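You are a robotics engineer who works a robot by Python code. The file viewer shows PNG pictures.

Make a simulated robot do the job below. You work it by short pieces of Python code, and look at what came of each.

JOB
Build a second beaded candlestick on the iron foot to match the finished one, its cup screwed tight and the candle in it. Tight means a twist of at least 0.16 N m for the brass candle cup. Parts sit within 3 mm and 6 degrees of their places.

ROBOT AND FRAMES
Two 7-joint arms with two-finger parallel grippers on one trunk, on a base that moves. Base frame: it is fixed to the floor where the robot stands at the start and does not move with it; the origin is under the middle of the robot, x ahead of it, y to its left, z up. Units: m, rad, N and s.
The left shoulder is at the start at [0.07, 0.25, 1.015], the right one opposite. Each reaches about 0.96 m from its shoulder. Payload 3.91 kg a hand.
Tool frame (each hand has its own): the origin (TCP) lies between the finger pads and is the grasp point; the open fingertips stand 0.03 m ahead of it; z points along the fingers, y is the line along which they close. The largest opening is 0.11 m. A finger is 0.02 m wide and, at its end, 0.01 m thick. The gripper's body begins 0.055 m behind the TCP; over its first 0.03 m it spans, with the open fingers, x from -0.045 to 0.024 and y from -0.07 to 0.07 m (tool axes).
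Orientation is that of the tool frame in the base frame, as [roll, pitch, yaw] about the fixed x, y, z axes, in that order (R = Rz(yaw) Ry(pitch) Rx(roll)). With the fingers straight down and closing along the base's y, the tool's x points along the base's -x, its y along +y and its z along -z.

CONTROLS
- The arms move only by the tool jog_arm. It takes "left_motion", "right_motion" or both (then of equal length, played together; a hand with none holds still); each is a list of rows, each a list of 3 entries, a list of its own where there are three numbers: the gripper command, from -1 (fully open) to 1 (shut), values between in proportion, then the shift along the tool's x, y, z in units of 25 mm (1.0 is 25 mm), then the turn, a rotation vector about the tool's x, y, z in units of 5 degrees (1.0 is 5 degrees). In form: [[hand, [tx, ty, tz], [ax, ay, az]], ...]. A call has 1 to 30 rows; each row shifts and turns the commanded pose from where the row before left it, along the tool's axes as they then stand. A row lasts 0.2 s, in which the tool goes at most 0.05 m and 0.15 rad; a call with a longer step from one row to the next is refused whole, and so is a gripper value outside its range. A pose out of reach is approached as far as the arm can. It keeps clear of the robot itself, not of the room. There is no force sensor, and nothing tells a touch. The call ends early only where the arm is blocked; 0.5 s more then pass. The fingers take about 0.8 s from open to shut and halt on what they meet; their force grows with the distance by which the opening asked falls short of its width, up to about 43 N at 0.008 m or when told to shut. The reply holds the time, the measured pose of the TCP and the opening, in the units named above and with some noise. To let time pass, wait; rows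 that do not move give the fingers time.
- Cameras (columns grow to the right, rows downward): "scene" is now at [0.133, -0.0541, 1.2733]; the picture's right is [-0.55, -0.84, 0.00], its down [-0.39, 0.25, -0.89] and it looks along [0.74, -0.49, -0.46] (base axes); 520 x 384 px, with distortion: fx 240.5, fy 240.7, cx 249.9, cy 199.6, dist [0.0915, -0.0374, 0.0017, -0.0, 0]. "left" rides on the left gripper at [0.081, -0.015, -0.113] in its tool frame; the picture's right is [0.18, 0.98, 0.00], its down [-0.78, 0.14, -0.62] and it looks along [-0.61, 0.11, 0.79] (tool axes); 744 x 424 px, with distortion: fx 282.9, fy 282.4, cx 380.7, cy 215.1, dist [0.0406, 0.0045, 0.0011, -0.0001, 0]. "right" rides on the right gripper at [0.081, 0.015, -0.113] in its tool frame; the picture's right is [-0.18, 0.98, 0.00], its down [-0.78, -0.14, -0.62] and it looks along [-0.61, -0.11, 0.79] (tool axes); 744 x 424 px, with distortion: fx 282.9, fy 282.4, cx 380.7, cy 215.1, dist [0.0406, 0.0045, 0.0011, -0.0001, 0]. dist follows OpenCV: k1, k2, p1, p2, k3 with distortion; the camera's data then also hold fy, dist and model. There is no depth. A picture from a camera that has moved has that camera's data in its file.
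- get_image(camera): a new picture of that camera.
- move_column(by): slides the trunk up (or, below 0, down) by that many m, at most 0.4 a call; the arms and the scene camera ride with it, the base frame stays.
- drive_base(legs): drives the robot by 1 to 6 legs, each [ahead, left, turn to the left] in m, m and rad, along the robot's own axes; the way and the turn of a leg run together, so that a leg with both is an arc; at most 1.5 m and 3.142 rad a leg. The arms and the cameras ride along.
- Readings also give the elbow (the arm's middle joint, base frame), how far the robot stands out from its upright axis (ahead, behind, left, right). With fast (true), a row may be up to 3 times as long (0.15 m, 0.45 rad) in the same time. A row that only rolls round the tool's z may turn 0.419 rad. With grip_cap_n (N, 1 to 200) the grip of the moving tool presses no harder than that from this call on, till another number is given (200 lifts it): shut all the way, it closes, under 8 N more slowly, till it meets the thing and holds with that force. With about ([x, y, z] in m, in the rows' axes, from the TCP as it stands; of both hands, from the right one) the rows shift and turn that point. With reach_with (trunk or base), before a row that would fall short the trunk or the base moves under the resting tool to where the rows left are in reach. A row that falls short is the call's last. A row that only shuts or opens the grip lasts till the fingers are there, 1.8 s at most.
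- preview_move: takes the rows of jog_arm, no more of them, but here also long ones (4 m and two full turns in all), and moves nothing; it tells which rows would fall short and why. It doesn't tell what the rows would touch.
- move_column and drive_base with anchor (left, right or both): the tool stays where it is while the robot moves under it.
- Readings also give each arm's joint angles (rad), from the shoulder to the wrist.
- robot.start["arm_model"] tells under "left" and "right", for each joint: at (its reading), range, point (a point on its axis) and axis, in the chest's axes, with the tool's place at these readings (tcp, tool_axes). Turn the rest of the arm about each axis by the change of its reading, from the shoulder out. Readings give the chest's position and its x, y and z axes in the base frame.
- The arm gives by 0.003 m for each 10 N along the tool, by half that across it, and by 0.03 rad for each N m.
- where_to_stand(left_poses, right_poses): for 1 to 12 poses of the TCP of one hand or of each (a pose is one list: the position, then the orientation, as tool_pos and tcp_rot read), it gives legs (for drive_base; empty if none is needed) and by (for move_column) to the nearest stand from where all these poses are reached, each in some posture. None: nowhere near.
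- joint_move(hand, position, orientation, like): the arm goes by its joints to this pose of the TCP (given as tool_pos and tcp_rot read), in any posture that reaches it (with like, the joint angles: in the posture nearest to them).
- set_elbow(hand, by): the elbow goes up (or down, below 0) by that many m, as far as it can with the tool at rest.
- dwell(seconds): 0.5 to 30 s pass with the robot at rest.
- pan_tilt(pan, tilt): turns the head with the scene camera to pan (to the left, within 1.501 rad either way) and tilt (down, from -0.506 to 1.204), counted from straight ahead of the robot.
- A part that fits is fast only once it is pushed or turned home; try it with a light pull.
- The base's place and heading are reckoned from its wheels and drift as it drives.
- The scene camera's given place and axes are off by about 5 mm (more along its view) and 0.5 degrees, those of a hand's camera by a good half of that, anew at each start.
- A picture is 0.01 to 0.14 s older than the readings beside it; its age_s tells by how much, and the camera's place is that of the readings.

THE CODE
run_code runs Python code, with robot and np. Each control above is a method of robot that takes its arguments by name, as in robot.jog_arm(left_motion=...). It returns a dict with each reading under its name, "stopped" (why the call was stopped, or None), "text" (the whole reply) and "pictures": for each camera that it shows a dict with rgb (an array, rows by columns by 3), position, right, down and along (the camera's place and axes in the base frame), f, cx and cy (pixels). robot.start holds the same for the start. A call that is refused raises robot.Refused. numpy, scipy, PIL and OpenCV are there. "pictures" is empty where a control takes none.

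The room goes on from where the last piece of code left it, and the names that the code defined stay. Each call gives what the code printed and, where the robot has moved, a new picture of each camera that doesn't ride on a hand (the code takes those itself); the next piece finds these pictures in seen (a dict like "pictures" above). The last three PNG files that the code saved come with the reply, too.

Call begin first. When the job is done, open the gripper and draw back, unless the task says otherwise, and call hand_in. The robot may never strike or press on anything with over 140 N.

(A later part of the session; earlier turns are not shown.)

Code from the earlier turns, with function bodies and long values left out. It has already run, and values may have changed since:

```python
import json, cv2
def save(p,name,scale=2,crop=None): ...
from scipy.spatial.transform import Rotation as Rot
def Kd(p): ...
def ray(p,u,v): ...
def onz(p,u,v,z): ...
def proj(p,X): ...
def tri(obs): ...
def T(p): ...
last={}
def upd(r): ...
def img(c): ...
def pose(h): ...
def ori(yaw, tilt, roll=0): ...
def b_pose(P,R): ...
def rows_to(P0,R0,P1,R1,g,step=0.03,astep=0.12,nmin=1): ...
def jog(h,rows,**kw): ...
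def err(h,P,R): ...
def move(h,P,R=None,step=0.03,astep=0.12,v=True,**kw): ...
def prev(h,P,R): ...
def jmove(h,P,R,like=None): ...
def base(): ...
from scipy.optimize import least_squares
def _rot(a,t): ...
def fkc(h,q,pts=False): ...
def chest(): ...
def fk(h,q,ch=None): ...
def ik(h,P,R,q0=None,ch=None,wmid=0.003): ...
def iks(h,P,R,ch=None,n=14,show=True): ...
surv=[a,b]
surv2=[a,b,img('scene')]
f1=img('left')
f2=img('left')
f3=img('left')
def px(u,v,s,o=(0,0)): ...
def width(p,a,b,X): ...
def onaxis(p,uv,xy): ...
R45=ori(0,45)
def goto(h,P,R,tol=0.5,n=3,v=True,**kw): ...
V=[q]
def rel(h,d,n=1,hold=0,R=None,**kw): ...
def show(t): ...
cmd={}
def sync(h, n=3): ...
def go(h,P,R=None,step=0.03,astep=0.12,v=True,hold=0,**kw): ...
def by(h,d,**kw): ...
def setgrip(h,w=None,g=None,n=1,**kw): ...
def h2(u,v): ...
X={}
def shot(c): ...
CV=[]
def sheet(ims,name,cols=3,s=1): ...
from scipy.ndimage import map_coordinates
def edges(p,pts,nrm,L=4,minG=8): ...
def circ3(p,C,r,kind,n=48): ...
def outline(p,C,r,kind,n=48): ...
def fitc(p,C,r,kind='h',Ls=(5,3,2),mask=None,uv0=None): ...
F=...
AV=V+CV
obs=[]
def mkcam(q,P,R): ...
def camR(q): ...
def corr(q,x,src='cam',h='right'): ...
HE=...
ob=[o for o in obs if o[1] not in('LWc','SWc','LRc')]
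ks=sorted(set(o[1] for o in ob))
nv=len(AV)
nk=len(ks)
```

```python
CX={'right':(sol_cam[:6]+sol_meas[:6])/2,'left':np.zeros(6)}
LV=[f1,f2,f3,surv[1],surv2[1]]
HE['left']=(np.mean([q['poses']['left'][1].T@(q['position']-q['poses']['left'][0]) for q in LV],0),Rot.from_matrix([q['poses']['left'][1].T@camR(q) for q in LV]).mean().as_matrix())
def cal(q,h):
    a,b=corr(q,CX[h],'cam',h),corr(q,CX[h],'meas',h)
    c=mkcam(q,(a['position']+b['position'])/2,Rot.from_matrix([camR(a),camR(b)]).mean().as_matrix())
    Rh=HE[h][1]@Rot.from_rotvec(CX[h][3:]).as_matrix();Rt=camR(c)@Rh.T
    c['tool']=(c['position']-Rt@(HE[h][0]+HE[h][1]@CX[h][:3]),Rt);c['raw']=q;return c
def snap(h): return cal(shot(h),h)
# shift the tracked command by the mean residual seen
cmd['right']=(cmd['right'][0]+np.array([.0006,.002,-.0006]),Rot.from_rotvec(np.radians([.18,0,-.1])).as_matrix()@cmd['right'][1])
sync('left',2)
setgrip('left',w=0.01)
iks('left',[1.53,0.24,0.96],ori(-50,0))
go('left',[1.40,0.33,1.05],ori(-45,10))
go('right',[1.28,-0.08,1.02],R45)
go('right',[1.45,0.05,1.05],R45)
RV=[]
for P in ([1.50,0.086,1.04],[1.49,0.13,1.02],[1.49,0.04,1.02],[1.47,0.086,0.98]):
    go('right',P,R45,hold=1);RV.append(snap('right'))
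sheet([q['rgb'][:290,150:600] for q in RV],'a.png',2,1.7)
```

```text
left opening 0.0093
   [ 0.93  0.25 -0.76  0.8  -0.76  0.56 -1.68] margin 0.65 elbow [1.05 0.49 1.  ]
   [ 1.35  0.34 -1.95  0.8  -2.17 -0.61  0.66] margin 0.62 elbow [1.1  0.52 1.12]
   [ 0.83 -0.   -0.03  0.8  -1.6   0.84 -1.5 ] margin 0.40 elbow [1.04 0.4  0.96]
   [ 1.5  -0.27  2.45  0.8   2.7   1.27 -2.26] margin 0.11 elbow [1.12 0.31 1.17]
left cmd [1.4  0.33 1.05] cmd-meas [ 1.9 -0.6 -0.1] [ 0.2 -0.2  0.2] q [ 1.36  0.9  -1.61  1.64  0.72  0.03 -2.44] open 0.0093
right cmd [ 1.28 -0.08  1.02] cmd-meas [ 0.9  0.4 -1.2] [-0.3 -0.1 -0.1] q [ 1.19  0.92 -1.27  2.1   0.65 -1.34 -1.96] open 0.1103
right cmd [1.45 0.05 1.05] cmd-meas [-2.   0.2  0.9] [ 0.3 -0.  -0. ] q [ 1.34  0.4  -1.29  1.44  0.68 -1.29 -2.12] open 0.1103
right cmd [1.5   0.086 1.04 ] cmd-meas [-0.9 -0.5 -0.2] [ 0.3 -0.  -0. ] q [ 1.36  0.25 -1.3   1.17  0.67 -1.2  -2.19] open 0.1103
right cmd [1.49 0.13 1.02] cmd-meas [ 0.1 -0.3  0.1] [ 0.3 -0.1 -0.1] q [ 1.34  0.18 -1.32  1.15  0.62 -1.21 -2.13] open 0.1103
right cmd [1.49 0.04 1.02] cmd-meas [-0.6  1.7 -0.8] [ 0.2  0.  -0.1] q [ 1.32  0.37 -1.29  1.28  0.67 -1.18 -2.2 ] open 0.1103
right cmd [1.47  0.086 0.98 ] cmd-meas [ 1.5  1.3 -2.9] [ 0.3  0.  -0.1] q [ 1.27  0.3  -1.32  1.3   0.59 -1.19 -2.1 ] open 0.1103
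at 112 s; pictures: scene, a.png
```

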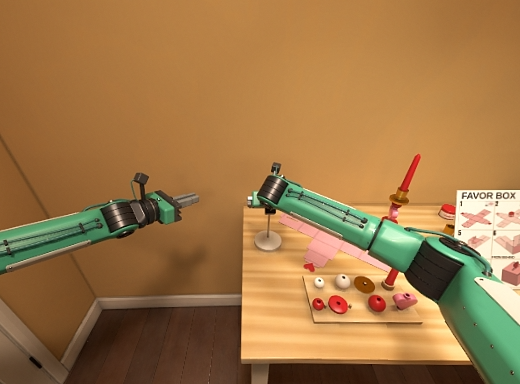

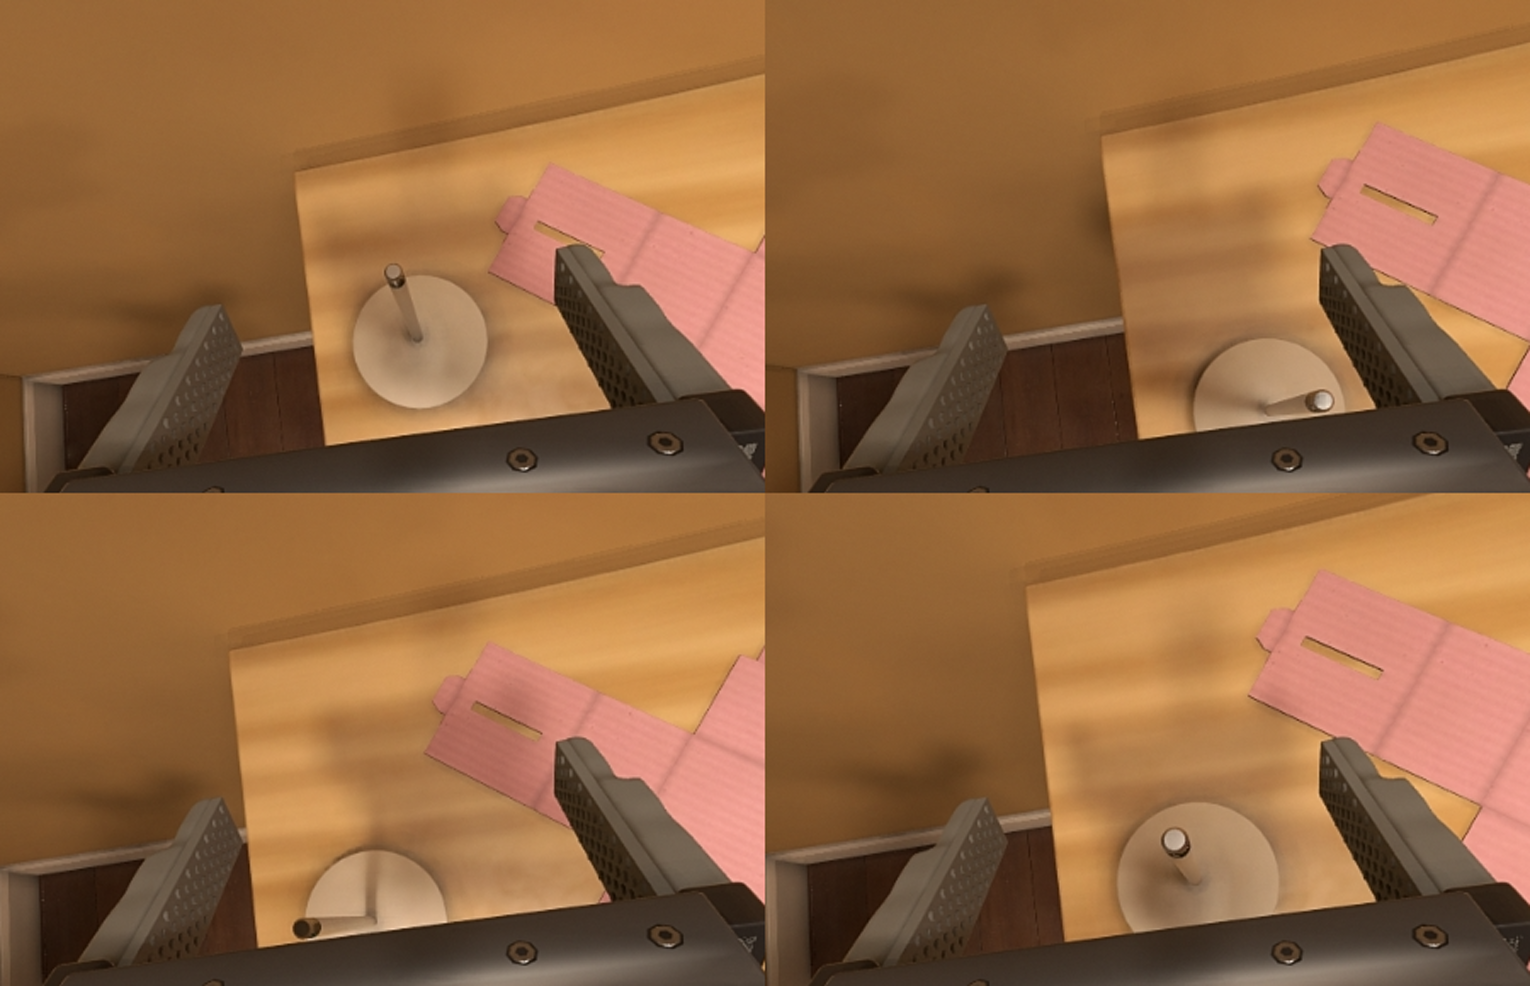

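```python
def s17(u,v,i): return px(u-765*(i%2),v-493*(i//2),1.7,(150,0))
print('before',onz(RV[0],*s17(394,272,0),0.99),onz(RV[0],*s17(418,340,0),0.826))
print('after',tri([(RV[1],*s17(1321,400,1)),(RV[2],*s17(303,929,2)),(RV[3],*s17(1175,840,3))]))
print([onz(RV[i],*s17(u,v,i),.826) for i,u,v in[(1,1268,408),(2,374,920),(3,1196,880)]])
go('right',[1.43,0.07,1.02],R45,hold=1);q1=snap('right')
upd(robot.dwell(seconds=3));q2=snap('right')
l=snap('left')
sheet([q['rgb'][:290,150:600] for q in (q1,q2)],'a.png',2,1.7);save(l,'b.png')
```

```text
before [1.5416 0.0853 0.99  ] [1.5413 0.0859 0.826 ]
after (array([1.4704, 0.0782, 0.983 ]), [array([0. , 0.5]), array([ 0.2, -0.1]), array([-0.3, -0.4])])
[array([1.4719, 0.0789, 0.826 ]), array([1.4713, 0.0762, 0.826 ]), array([1.4694, 0.0778, 0.826 ])]
right cmd [1.43 0.07 1.02] cmd-meas [ 0.2  1.2 -0.8] [ 0.3  0.  -0.2] q [ 1.3   0.4  -1.31  1.5   0.62 -1.3  -2.05] open 0.1103
at 116 s; pictures: scene, a.png, b.png
```

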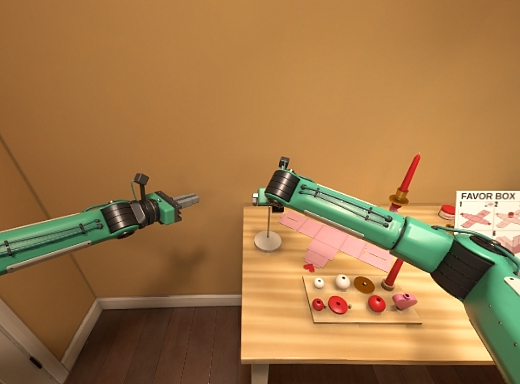

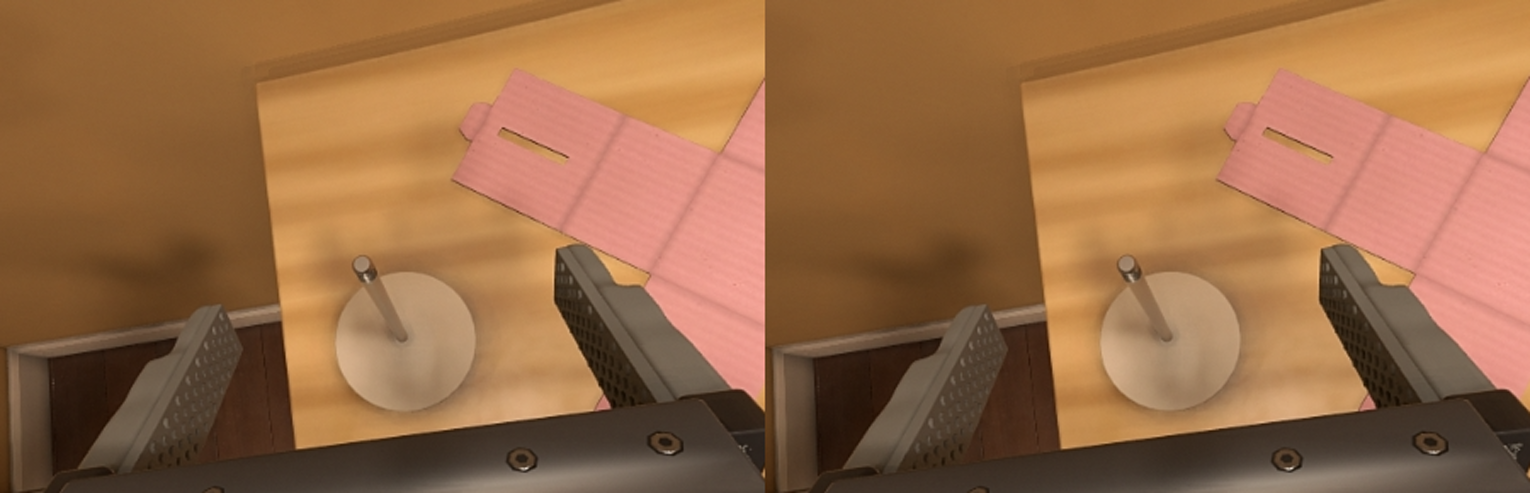

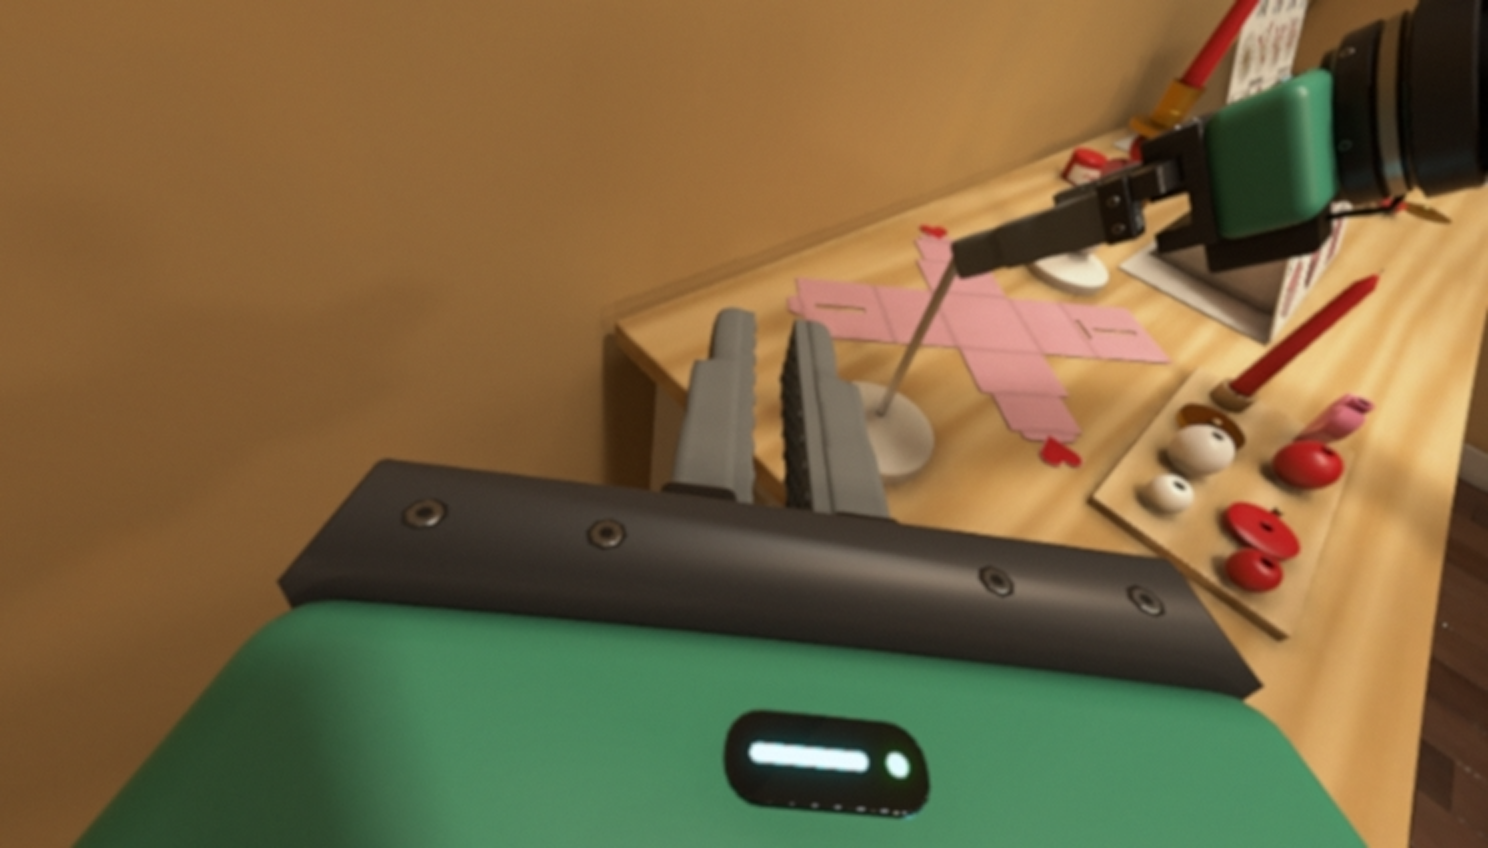

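```python
go('right',[1.39,0.05,1.0],ori(0,20),hold=1);q3=snap('right')
go('left',[1.46,0.27,1.0],ori(-55,3))
go('left',[1.52,0.21,0.95],ori(-55,0),hold=1);L1=snap('left')
go('right',[1.41,0.065,0.95],ori(0,10),hold=1);q4=snap('right')
ROD=np.array([1.4704,0.078,0.983])
def zoom(q,C,w=30,s=8,h=None):
    u,v=proj(q,C)[0] if len(C)==3 else C;h=h or w;x0,y0=int(round(u))-w,int(round(v))-h
    im=cv2.copyMakeBorder(q['rgb'],300,300,300,300,cv2.BORDER_CONSTANT)[y0+300:y0+300+2*h,x0+300:x0+300+2*w]
    return cv2.resize(im,None,fx=s,fy=s,interpolation=cv2.INTER_CUBIC),(x0,y0)
def draw(z,q,P3,s=8,col=(0,255,0)):
    im,o=z
    for u,v in proj(q,P3): cv2.circle(im,(int(round((u-o[0]+.5)*s-.5)),int(round((v-o[1]+.5)*s-.5))),1,col,-1)
    return z
zs=[draw(zoom(q,ROD),q,np.r_[circ3(q,ROD,.004,'h',16),[ROD]]) for q in (q2,q3,q4,L1,RV[3],RV[1])]
print([z[1] for z in zs]);sheet([z[0] for z in zs],'a.png',3);save(L1,'b.png')
```

```text
right cmd [1.39 0.05 1.  ] cmd-meas [-1.5  1.4 -2.4] [0.2 0.1 0.1] q [ 1.14  0.53 -1.4   1.75  0.   -1.21 -1.73] open 0.1103
left cmd [1.46 0.27 1.  ] cmd-meas [-0.2  1.3  0.6] [-0.  -0.2  0.1] q [ 1.37  0.63 -1.77  1.24  0.67  0.43 -2.37] open 0.0093
left cmd [1.52 0.21 0.95] cmd-meas [-0.1 -0.3  0.2] [-0.1  0.2 -0. ] q [ 1.27  0.33 -1.74  0.78  0.64  0.61 -2.32] open 0.0093
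right cmd [1.41  0.065 0.95 ] cmd-meas [ 0.8  3.8 -1.3] [ 0.2 -0.1  0.2] q [ 1.04  0.46 -1.44  1.6  -0.33 -1.12 -1.55] open 0.1103
[(333, 127), (304, 105), (305, 65), (528, 93), (361, 173), (447, 205)]
at 122 s; pictures: scene, a.png, b.png
```

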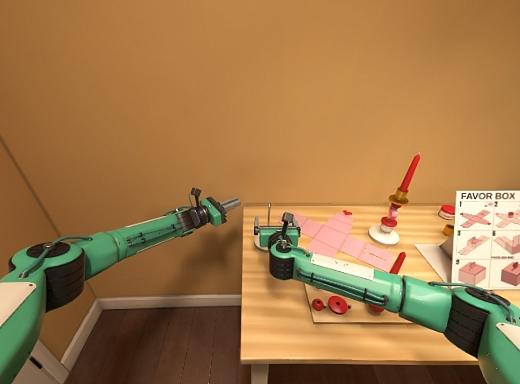

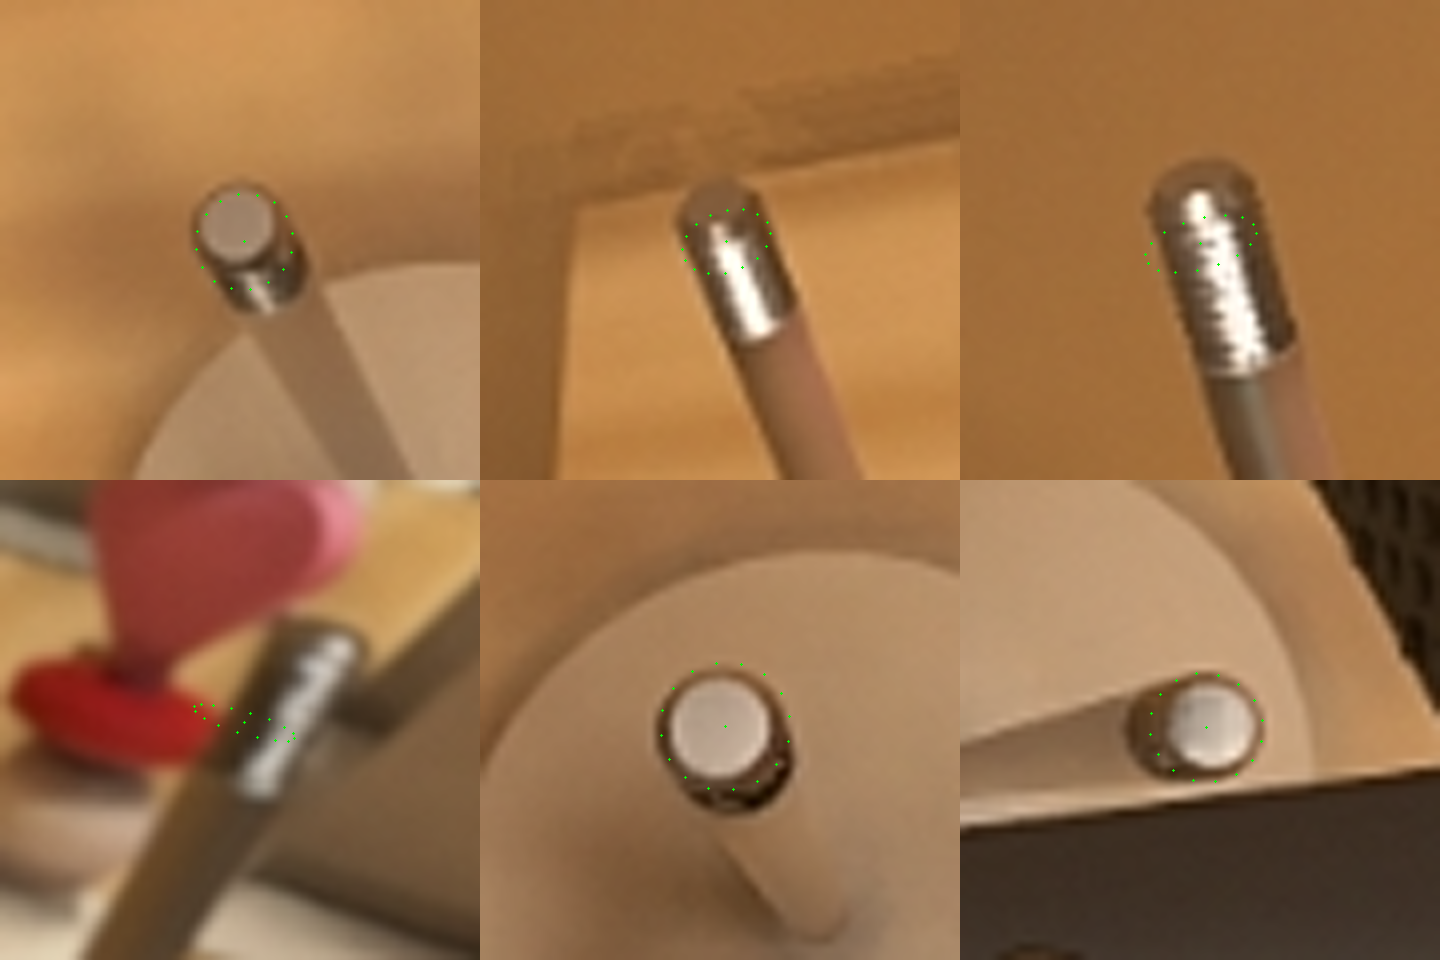

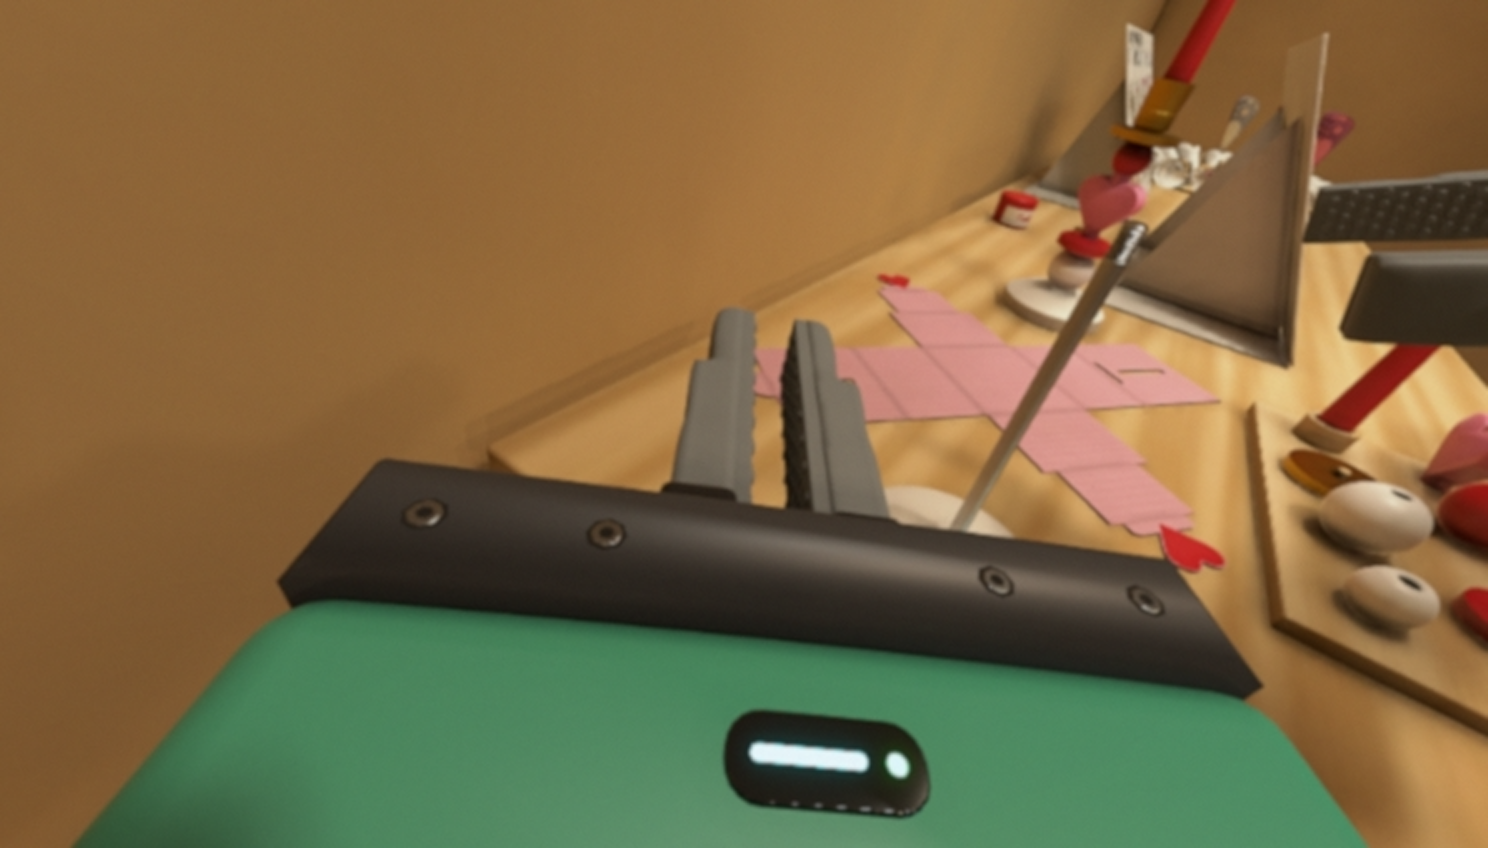

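```python
tp=[(238,226),(236,200),(241,180),(318,152),(239,245),(254,244)]
qs=(q2,q3,q4,L1,RV[3],RV[1])
O=[(q,*px(u,v,8,z[1])) for q,(u,v),z in zip(qs,tp,zs)]
ROD,e=tri([o for i,o in enumerate(O) if i!=3]);print(ROD,e,'left resid',proj(L1,ROD)[0]-O[3][1:],L1['position'])
print(tri(O))
# foot rim
for q in (q1,q2,q3,RV[3]):
    f=fitc(q,[ROD[0],ROD[1],.816],.05);print(f, onz(q,*f[0],.816) if f else None)
go('right',[1.38,0.03,1.0],ori(0,30))
go('right',[1.26,-0.12,0.95],R45)
setgrip('right',w=0.062)
LW=np.array([1.2742,-0.135,0.830])
G=LW-R45[:,2]*0.012
go('right',G+[0,0,0.05],R45,hold=1);q=snap('right')
z=zoom(q,LW,130,4,90);draw(z,q,np.r_[circ3(q,LW,.0212,'s'),circ3(q,LW+[0,0,.02],.0046,'h',16)],4)
Pt,Rt=q['tool'];w=last['right_opening']/2
draw(z,q,np.array([Pt+Rt@[x,y,zz] for x in(-.01,.01) for y in(-w,w) for zz in (.03,.02,.01,0)]),4,(0,0,255))
save(z[0],'a.png',1)
```

```text
[1.4703 0.0777 0.9872] [array([ 0.1, -0.1]), array([-0.1,  0.5]), array([-1.8,  0.4]), array([ 0.7, -1.2]), array([1.2, 0.1])] left resid [-5.4707  5.0404] [1.4668 0.3106 1.0316]
(array([1.4695, 0.0775, 0.9889]), [array([0.1, 0.2]), array([-0.7, -0.7]), array([-2.5, -2.2]), array([-2.5,  2.7]), array([ 1.1, -0.2]), array([2.5, 1.4])])
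(array([387.3257, 199.7892]), np.float64(0.7000846222712415), np.float64(0.9583333333333333)) [1.4705 0.0777 0.816 ]
(array([387.211 , 199.5426]), np.float64(0.700730898445388), np.float64(0.9583333333333333)) [1.4705 0.0777 0.816 ]
(array([376.2336, 240.5156]), np.float64(1.1678496588950713), np.float64(0.6666666666666666)) [1.4693 0.0775 0.816 ]
(array([403.3466, 227.9058]), np.float64(0.8529574676477142), np.float64(0.6666666666666667)) [1.4697 0.0781 0.816 ]
right cmd [1.38 0.03 1.  ] cmd-meas [2.1 3.9 0.2] [-0.   0.   0.3] q [ 1.17  0.58 -1.36  1.79  0.25 -1.24 -1.83] open 0.1103
right cmd [ 1.26 -0.12  0.95] cmd-meas [1.6 1.7 0.6] [ 0.1  0.1 -0.1] q [ 1.08  1.03 -1.36  2.11  0.51 -1.18 -1.91] open 0.1103
right opening 0.0624
right cmd [ 1.2657 -0.135   0.8885] cmd-meas [-1.1  1.3 -0.2] [ 0.  -0.   0.1] q [ 1.    1.02 -1.41  2.01  0.4  -1.05 -1.87] open 0.0624
at 129 s; pictures: scene, a.png
```

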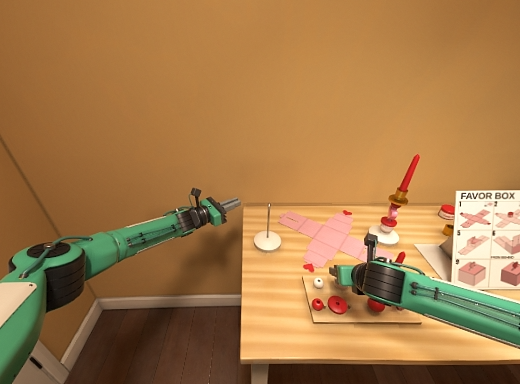

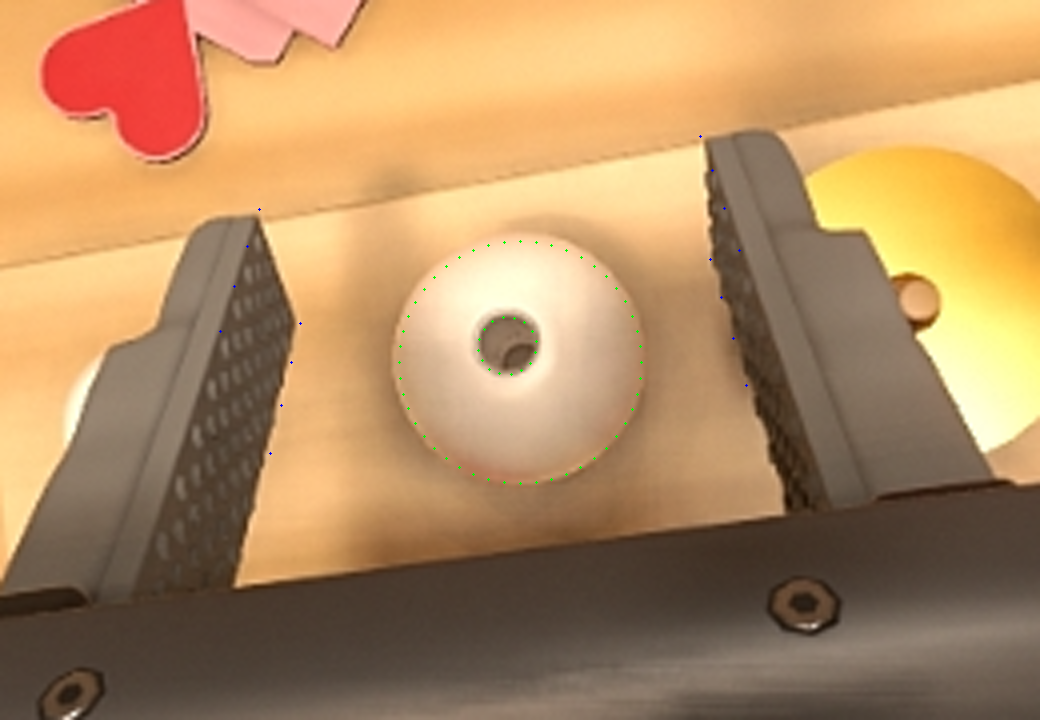

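```python
def fing(q,h='right',w=None):
    Pt,Rt=q['tool'];w=(w or last[h+'_opening'])/2
    return np.array([Pt+Rt@[x,y,zz] for x in(-.01,.01) for y in(-w,w) for zz in (.03,.02,.01,0)])
def intool(q,X): Pt,Rt=q['tool'];return Rt.T@(np.array(X)-Pt)
RG=ori(-20,45)
G=LW-RG[:,2]*0.018
setgrip('right',w=0.054)
go('right',G+[0,0,0.04],RG,hold=1);q=snap('right')
f=fitc(q,LW,.0218,'s');fh=fitc(q,LW+[0,0,.0205],.0047);print(f,fh,onz(q,*f[0],.830),onz(q,*fh[0],.8505))
B=onz(q,*fh[0],.8505)-[0,0,.0205]
d=B-q['tool'][0]-RG[:,2]*0.018;print(d)
by('right',d+[0,0,0.012],hold=1);q=snap('right')
fh=fitc(q,LW+[0,0,.0205],.0047);B=onz(q,*fh[0],.8505)-[0,0,.0205];print(B,intool(q,B),B-q['tool'][0]-RG[:,2]*0.018)
z=zoom(q,LW,130,4,90);draw(z,q,np.r_[circ3(q,B,.0218,'s'),circ3(q,B+[0,0,.0205],.0046,'h',16)],4);draw(z,q,fing(q),4,(0,0,255));save(z[0],'a.png',1)
save(snap('left'),'b.png',3,(500,120,744,360))
```

```text
right opening 0.0543
right cmd [ 1.2622 -0.1306  0.8827] cmd-meas [-1.2  1.9  0.6] [0.1 0.1 0.1] q [ 0.96  0.9  -1.38  2.    0.32 -1.39 -1.59] open 0.0543
(array([383.3804, 202.0794]), np.float64(0.18001576240871336), np.float64(0.8541666666666666)) (array([379.957 , 197.0893]), np.float64(-0.25696315180012136), np.float64(0.8333333333333334)) [ 1.2748 -0.1353  0.83  ] [ 1.2745 -0.1354  0.8505]
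[-0.0006  0.0016 -0.0393]
right cmd [ 1.2617 -0.129   0.8554] cmd-meas [-0.8  1.   1.3] [0.1 0.1 0.1] q [ 0.92  0.88 -1.4   1.96  0.26 -1.36 -1.57] open 0.0543
[ 1.2742 -0.1353  0.83  ] [-0.0077  0.0008  0.0259] [-0.0001 -0.0009 -0.011 ]
at 131 s; pictures: scene, a.png, b.png
```

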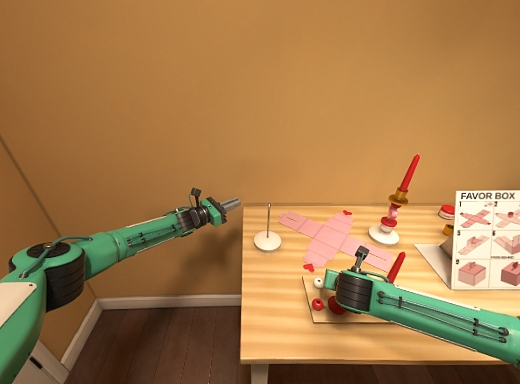

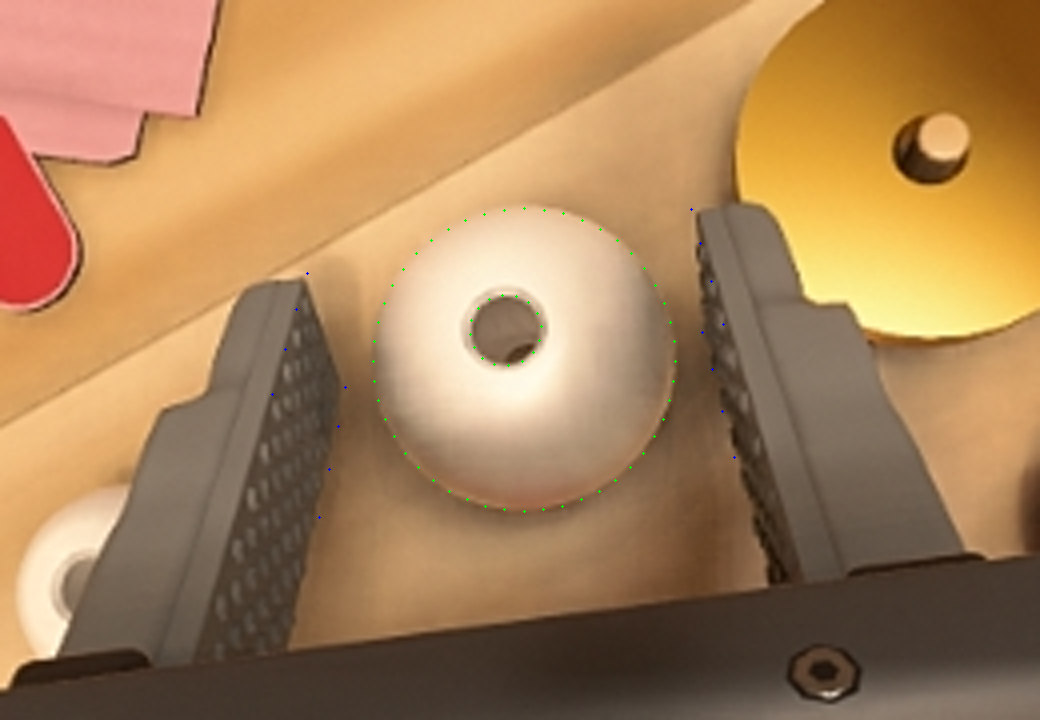

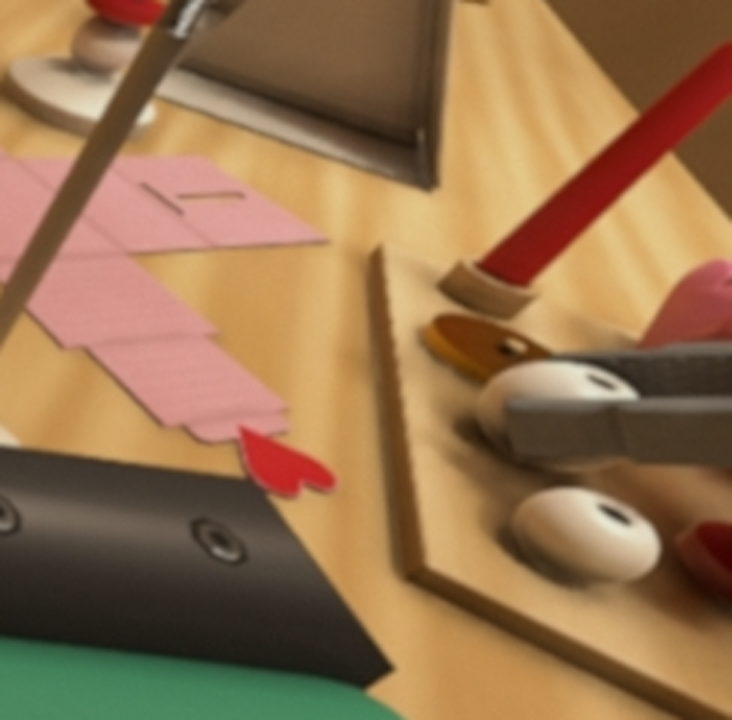

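```python
by('right',[-0.0002,-0.0008,-0.011],step=.006,hold=1);qa=snap('right')
setgrip('right',g=1,n=2,grip_cap_n=15);qb=snap('right')
by('right',[0,0,0.02],step=.005);by('right',[0,0,0.05]);qc=snap('right')
Bt=np.array([0,0,.018])
def held(q,Bt,r,hz,rh=.0047,kind='s'):
    Pt,Rt=q['tool'];C=Pt+Rt@Bt
    f=fitc(q,C,r,kind);fh=fitc(q,C+[0,0,hz],rh)
    return f,fh
for q in(qa,qb,qc): print(held(q,Bt,.0218,.0205),q['tool'][0])
sheet([zoom(q,(385,205),70,4,60)[0] for q in(qa,qb,qc)],'a.png',3)
```

```text
right cmd [ 1.2615 -0.1298  0.8444] cmd-meas [-0.6 -0.1  0.6] [ 0.   0.1 -0.1] q [ 0.91  0.87 -1.4   1.94  0.25 -1.35 -1.56] open 0.0543
right opening 0.0413
right cmd [ 1.2615 -0.1298  0.8644] cmd-meas [ 0.4  0.7 -1.6] [-0.2 -0.1 -0.2] q [ 0.94  0.89 -1.38  1.97  0.29 -1.37 -1.58] open 0.0413
right cmd [ 1.2615 -0.1298  0.9144] cmd-meas [ 0.4  1.7 -1. ] [-0.1 -0.2 -0.1] q [ 1.    0.91 -1.34  2.04  0.38 -1.44 -1.63] open 0.0413
((array([378.7422, 185.9232]), np.float64(-0.3573703949912393), np.float64(0.8125)), (array([373.4494, 177.2493]), np.float64(-0.5756693744350273), np.float64(0.9791666666666666))) [ 1.262  -0.1299  0.8441]
((array([377.6543, 186.9138]), np.float64(-0.230653821906341), np.float64(0.7916666666666667)), (array([372.353 , 178.4886]), np.float64(-0.5323631967759812), np.float64(1.0))) [ 1.2616 -0.1297  0.8445]
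((array([377.6698, 186.9301]), np.float64(-0.2270849074036925), np.float64(0.7083333333333334)), (array([372.3783, 178.4742]), np.float64(-0.5539546726826784), np.float64(1.0))) [ 1.2612 -0.1314  0.9152]
at 136 s; pictures: scene, a.png
```

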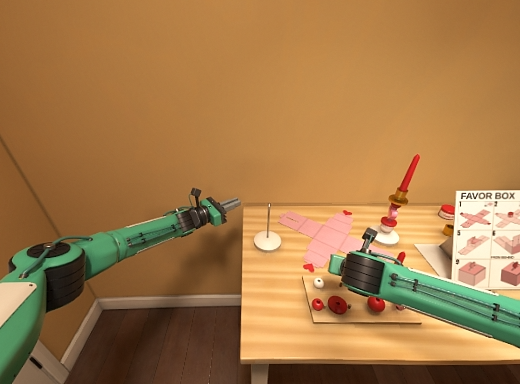

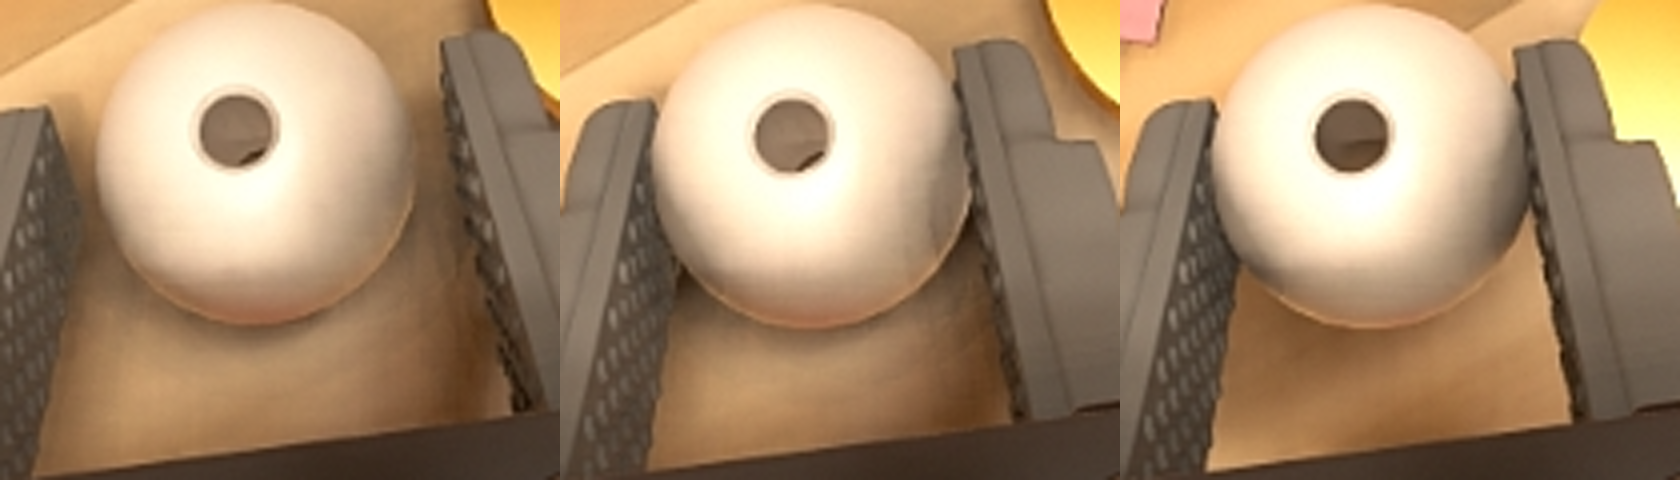

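```python
f,fh=held(qb,Bt,.0218,.0205)
Bt=intool(qb,onz(qb,*f[0],.830));print('Bt',Bt,intool(qb,onz(qb,*fh[0],.8505)))
go('right',[1.28,-0.10,1.04],R45)
tgt=lambda C,R=R45: np.array(C)-R@Bt
go('right',tgt([ROD[0]-.045,ROD[1],ROD[2]+.0205+.012]),R45,hold=2)
q=snap('right');l=snap('left')
f=fitc(q,ROD,.003);print('rodtop',f,onz(q,*f[0],ROD[2]),ROD)
print(held(q,Bt,.0218,.0205))
C=q['tool'][0]+q['tool'][1]@Bt;print('bead',C)
def rodline(l,R0,z0=.86,z1=.97,r=.00385):
    zz=np.linspace(z0,z1,40);P=np.c_[np.tile(R0[:2],(40,1)),zz];uv=proj(l,P)
    side=np.cross([0,0,1],R0-l['position']);side/=np.linalg.norm(side)
    x=np.zeros(3)
    for L in(6,3,2):
        A=[];D=[]
        for sg in(-1,1):
            off=x[0]+x[1]*(zz-R0[2])+sg*(r+x[2]);e=proj(l,P+side*off[:,None]);e2=proj(l,P+side*(off[:,None]+.001))
            t=np.gradient(e,axis=0);t/=np.linalg.norm(t,axis=1)[:,None];nr=np.c_[t[:,1],-t[:,0]];sc=np.sum((e2-e)*nr,1)
            _,ok,d=edges(l,e,nr,L,5);A.append(np.c_[np.ones(40),zz-R0[2],sg*np.ones(40)][ok]);D.append((d/sc*.001)[ok])
        A=np.vstack(A);D=np.concatenate(D);s=least_squares(lambda y:(A@y-D)*1000,np.zeros(3),loss='cauchy',f_scale=.2,x_scale=.001);x+=s.x
    return x,side,np.mean(np.abs(s.fun)<.3)
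Lc=dict(l);o,r=ray(l,*O[3][1:]);sh=ROD-(o+r*((ROD-o)@r));Lc['position']=l['position']+sh;print('left shift',sh)
print(rodline(Lc,ROD))
fl=fitc(Lc,C,.0218,'s');print(fl,proj(Lc,C),tri([(Lc,*fl[0]),(q,*held(q,Bt,.0218,.0205)[0][0])]))
z=zoom(Lc,ROD,90,4,70);draw(z,Lc,np.r_[circ3(Lc,C,.0218,'s'),circ3(Lc,ROD,.003,'h',12)],4)
z2=zoom(q,(380,170),90,4,70);draw(z2,q,np.r_[circ3(q,C,.0218,'s'),circ3(q,ROD,.003,'h',12)],4)
sheet([z[0],z2[0]],'a.png',2)
```

```text
Bt [-0.0003 -0.0001  0.0201] [ 0.014  -0.      0.0054]
right cmd [ 1.28 -0.1   1.04] cmd-meas [-0.4  4.4  2. ] [-0.  -0.2  0. ] q [ 1.23  0.97 -1.26  2.1   0.71 -1.32 -2.  ] open 0.0413
right cmd [1.4113 0.0776 1.0341] cmd-meas [3.1 1.6 0.8] [ 0.  -0.2  0.1] q [ 1.31  0.41 -1.32  1.57  0.63 -1.35 -2.01] open 0.0413
rodtop (array([372.8884, 131.0204]), np.float64(0.40073647494355685), np.float64(0.6875000000000001)) [1.4691 0.0773 0.9872] [1.4703 0.0777 0.9872]
((array([377.4786, 186.7211]), np.float64(0.1631182343654022), np.float64(0.6250000000000001)), (array([372.3615, 178.4724]), np.float64(-0.39672621197278163), np.float64(0.9791666666666666)))
bead [1.4232 0.0761 1.0181]
left shift [ 0.0015  0.0007 -0.0041]
(array([ 0.0001, -0.002 , -0.0001]), array([ 1.    ,  0.0088, -0.    ]), np.float64(0.9875))
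(array([706.5669,  72.6498]), np.float64(0.9171091421439761), np.float64(0.39583333333333337)) [[704.0536  78.2581]] (array([1.4234, 0.0758, 1.0204]), [array([1.3, 0.5]), array([ 0. , -1.1])])
at 140 s; pictures: scene, a.png
```

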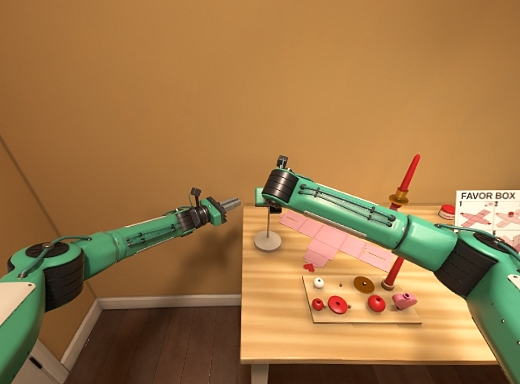

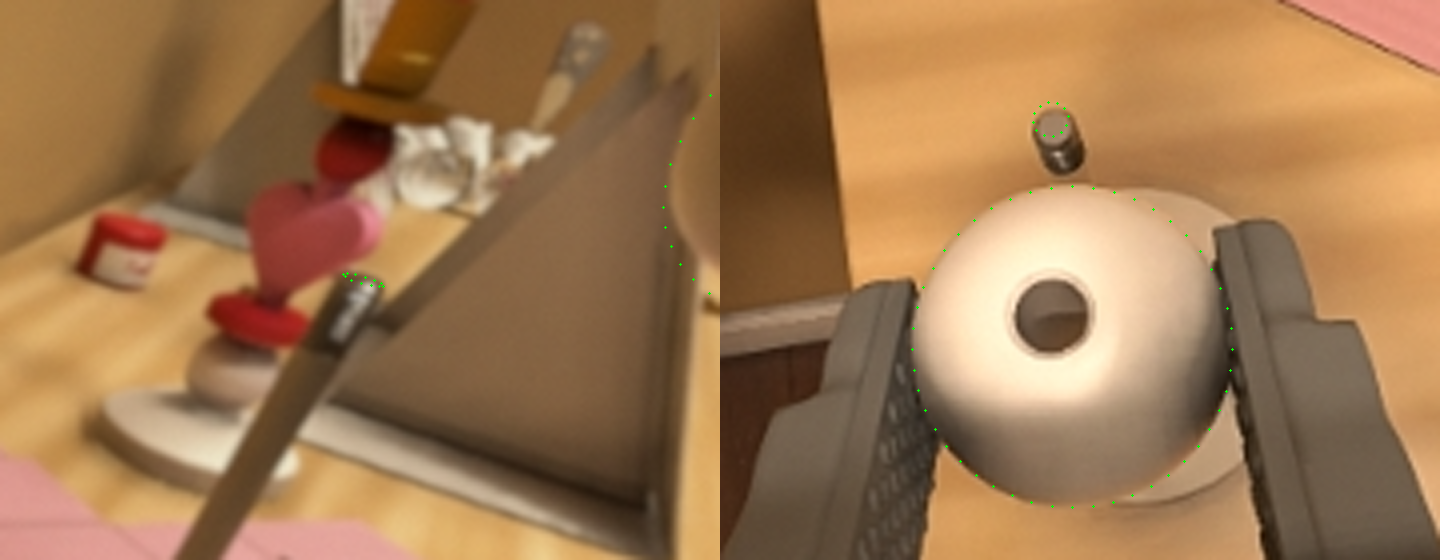

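```python
by('right',[0.0459,0.0012,-0.004],step=.015,hold=2)
def lsnap():
    l=snap('left');c=dict(Lc);c['rgb']=l['rgb'];return c
def look(r=.0218,hz=.0205,kind='s',nm='a.png'):
    q=snap('right');l=lsnap();C=q['tool'][0]+q['tool'][1]@Bt
    print('bead-rod by pose',np.round((C-ROD)*1000,1),'rod line',np.round(rodline(l,ROD,z1=min(.97,C[2]-.04))[0]*1000,1) if C[2]>.92 else None)
    z=zoom(l,C-[0,0,.01],90,4,70);draw(z,l,np.r_[circ3(l,C,r,kind),circ3(l,ROD,.003,'h',12),circ3(l,C-[0,0,hz],.0046,'h',12)],4)
    z2=zoom(q,(380,190),90,4,70);draw(z2,q,np.r_[circ3(q,C,r,kind),circ3(q,ROD,.003,'h',12),circ3(q,[ROD[0],ROD[1],.816],.0508,'h',90)],4)
    sheet([z[0],z2[0]],nm,2);return q,l,C
q,l,C=look()
fl=fitc(l,C,.0218,'s');o,r=ray(l,*fl[0]);print(fl,'left says bead-rod',(o+r*(C[1]-o[1])/r[1]-ROD)*1000)
```

```text
right cmd [1.4572 0.0788 1.0301] cmd-meas [ 0.7  0.4 -0.4] [ 0.  -0.2  0.1] q [ 1.33  0.34 -1.32  1.38  0.65 -1.26 -2.09] open 0.0413
bead-rod by pose [ 0.3  0.8 29.2] rod line [-0.2 -2.8 -0.1]
(array([598.3141,  57.6824]), np.float64(-0.9715511891390495), np.float64(0.4166666666666667)) left says bead-rod [ 0.6538  0.7648 30.8048]
at 142 s; pictures: scene, a.png
```

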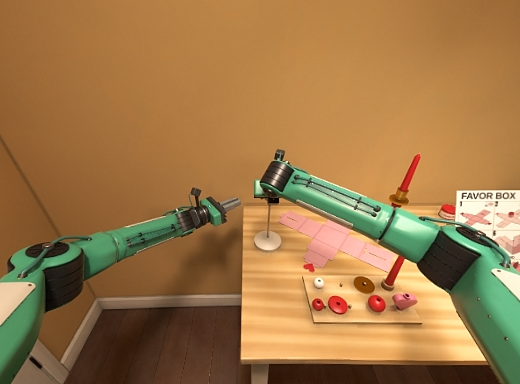

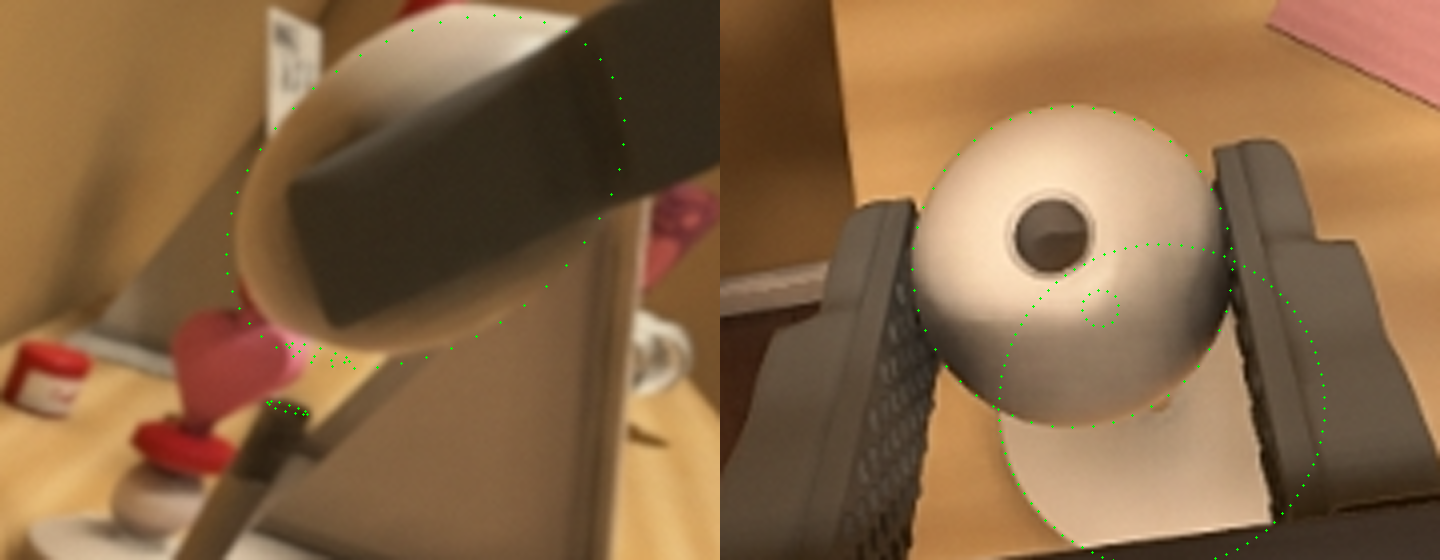

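```python
by('right',[-0.0004,-0.0005,-0.007],step=.004)
by('right',[0,0,-0.008],step=.002,hold=1)
q,l,C=look();print(held(q,Bt,.0218,.0205))
```

```text
right cmd [1.4568 0.0783 1.0231] cmd-meas [-0.9  1.8 -2.3] [ 0.  -0.2  0.1] q [ 1.32  0.35 -1.32  1.38  0.64 -1.25 -2.09] open 0.0413
right cmd [1.4568 0.0783 1.0151] cmd-meas [-0.4  1.  -1.8] [ 0.  -0.2  0.1] q [ 1.31  0.34 -1.32  1.38  0.63 -1.25 -2.08] open 0.0413
bead-rod by pose [ 0.6  0.2 15. ] rod line [-0.3 -2.7 -0.1]
((array([377.4984, 186.6921]), np.float64(0.19662934673690807), np.float64(0.6458333333333334)), (array([372.3463, 178.4547]), np.float64(-0.4080830537210386), np.float64(1.0)))
at 144 s; pictures: scene, a.png
```

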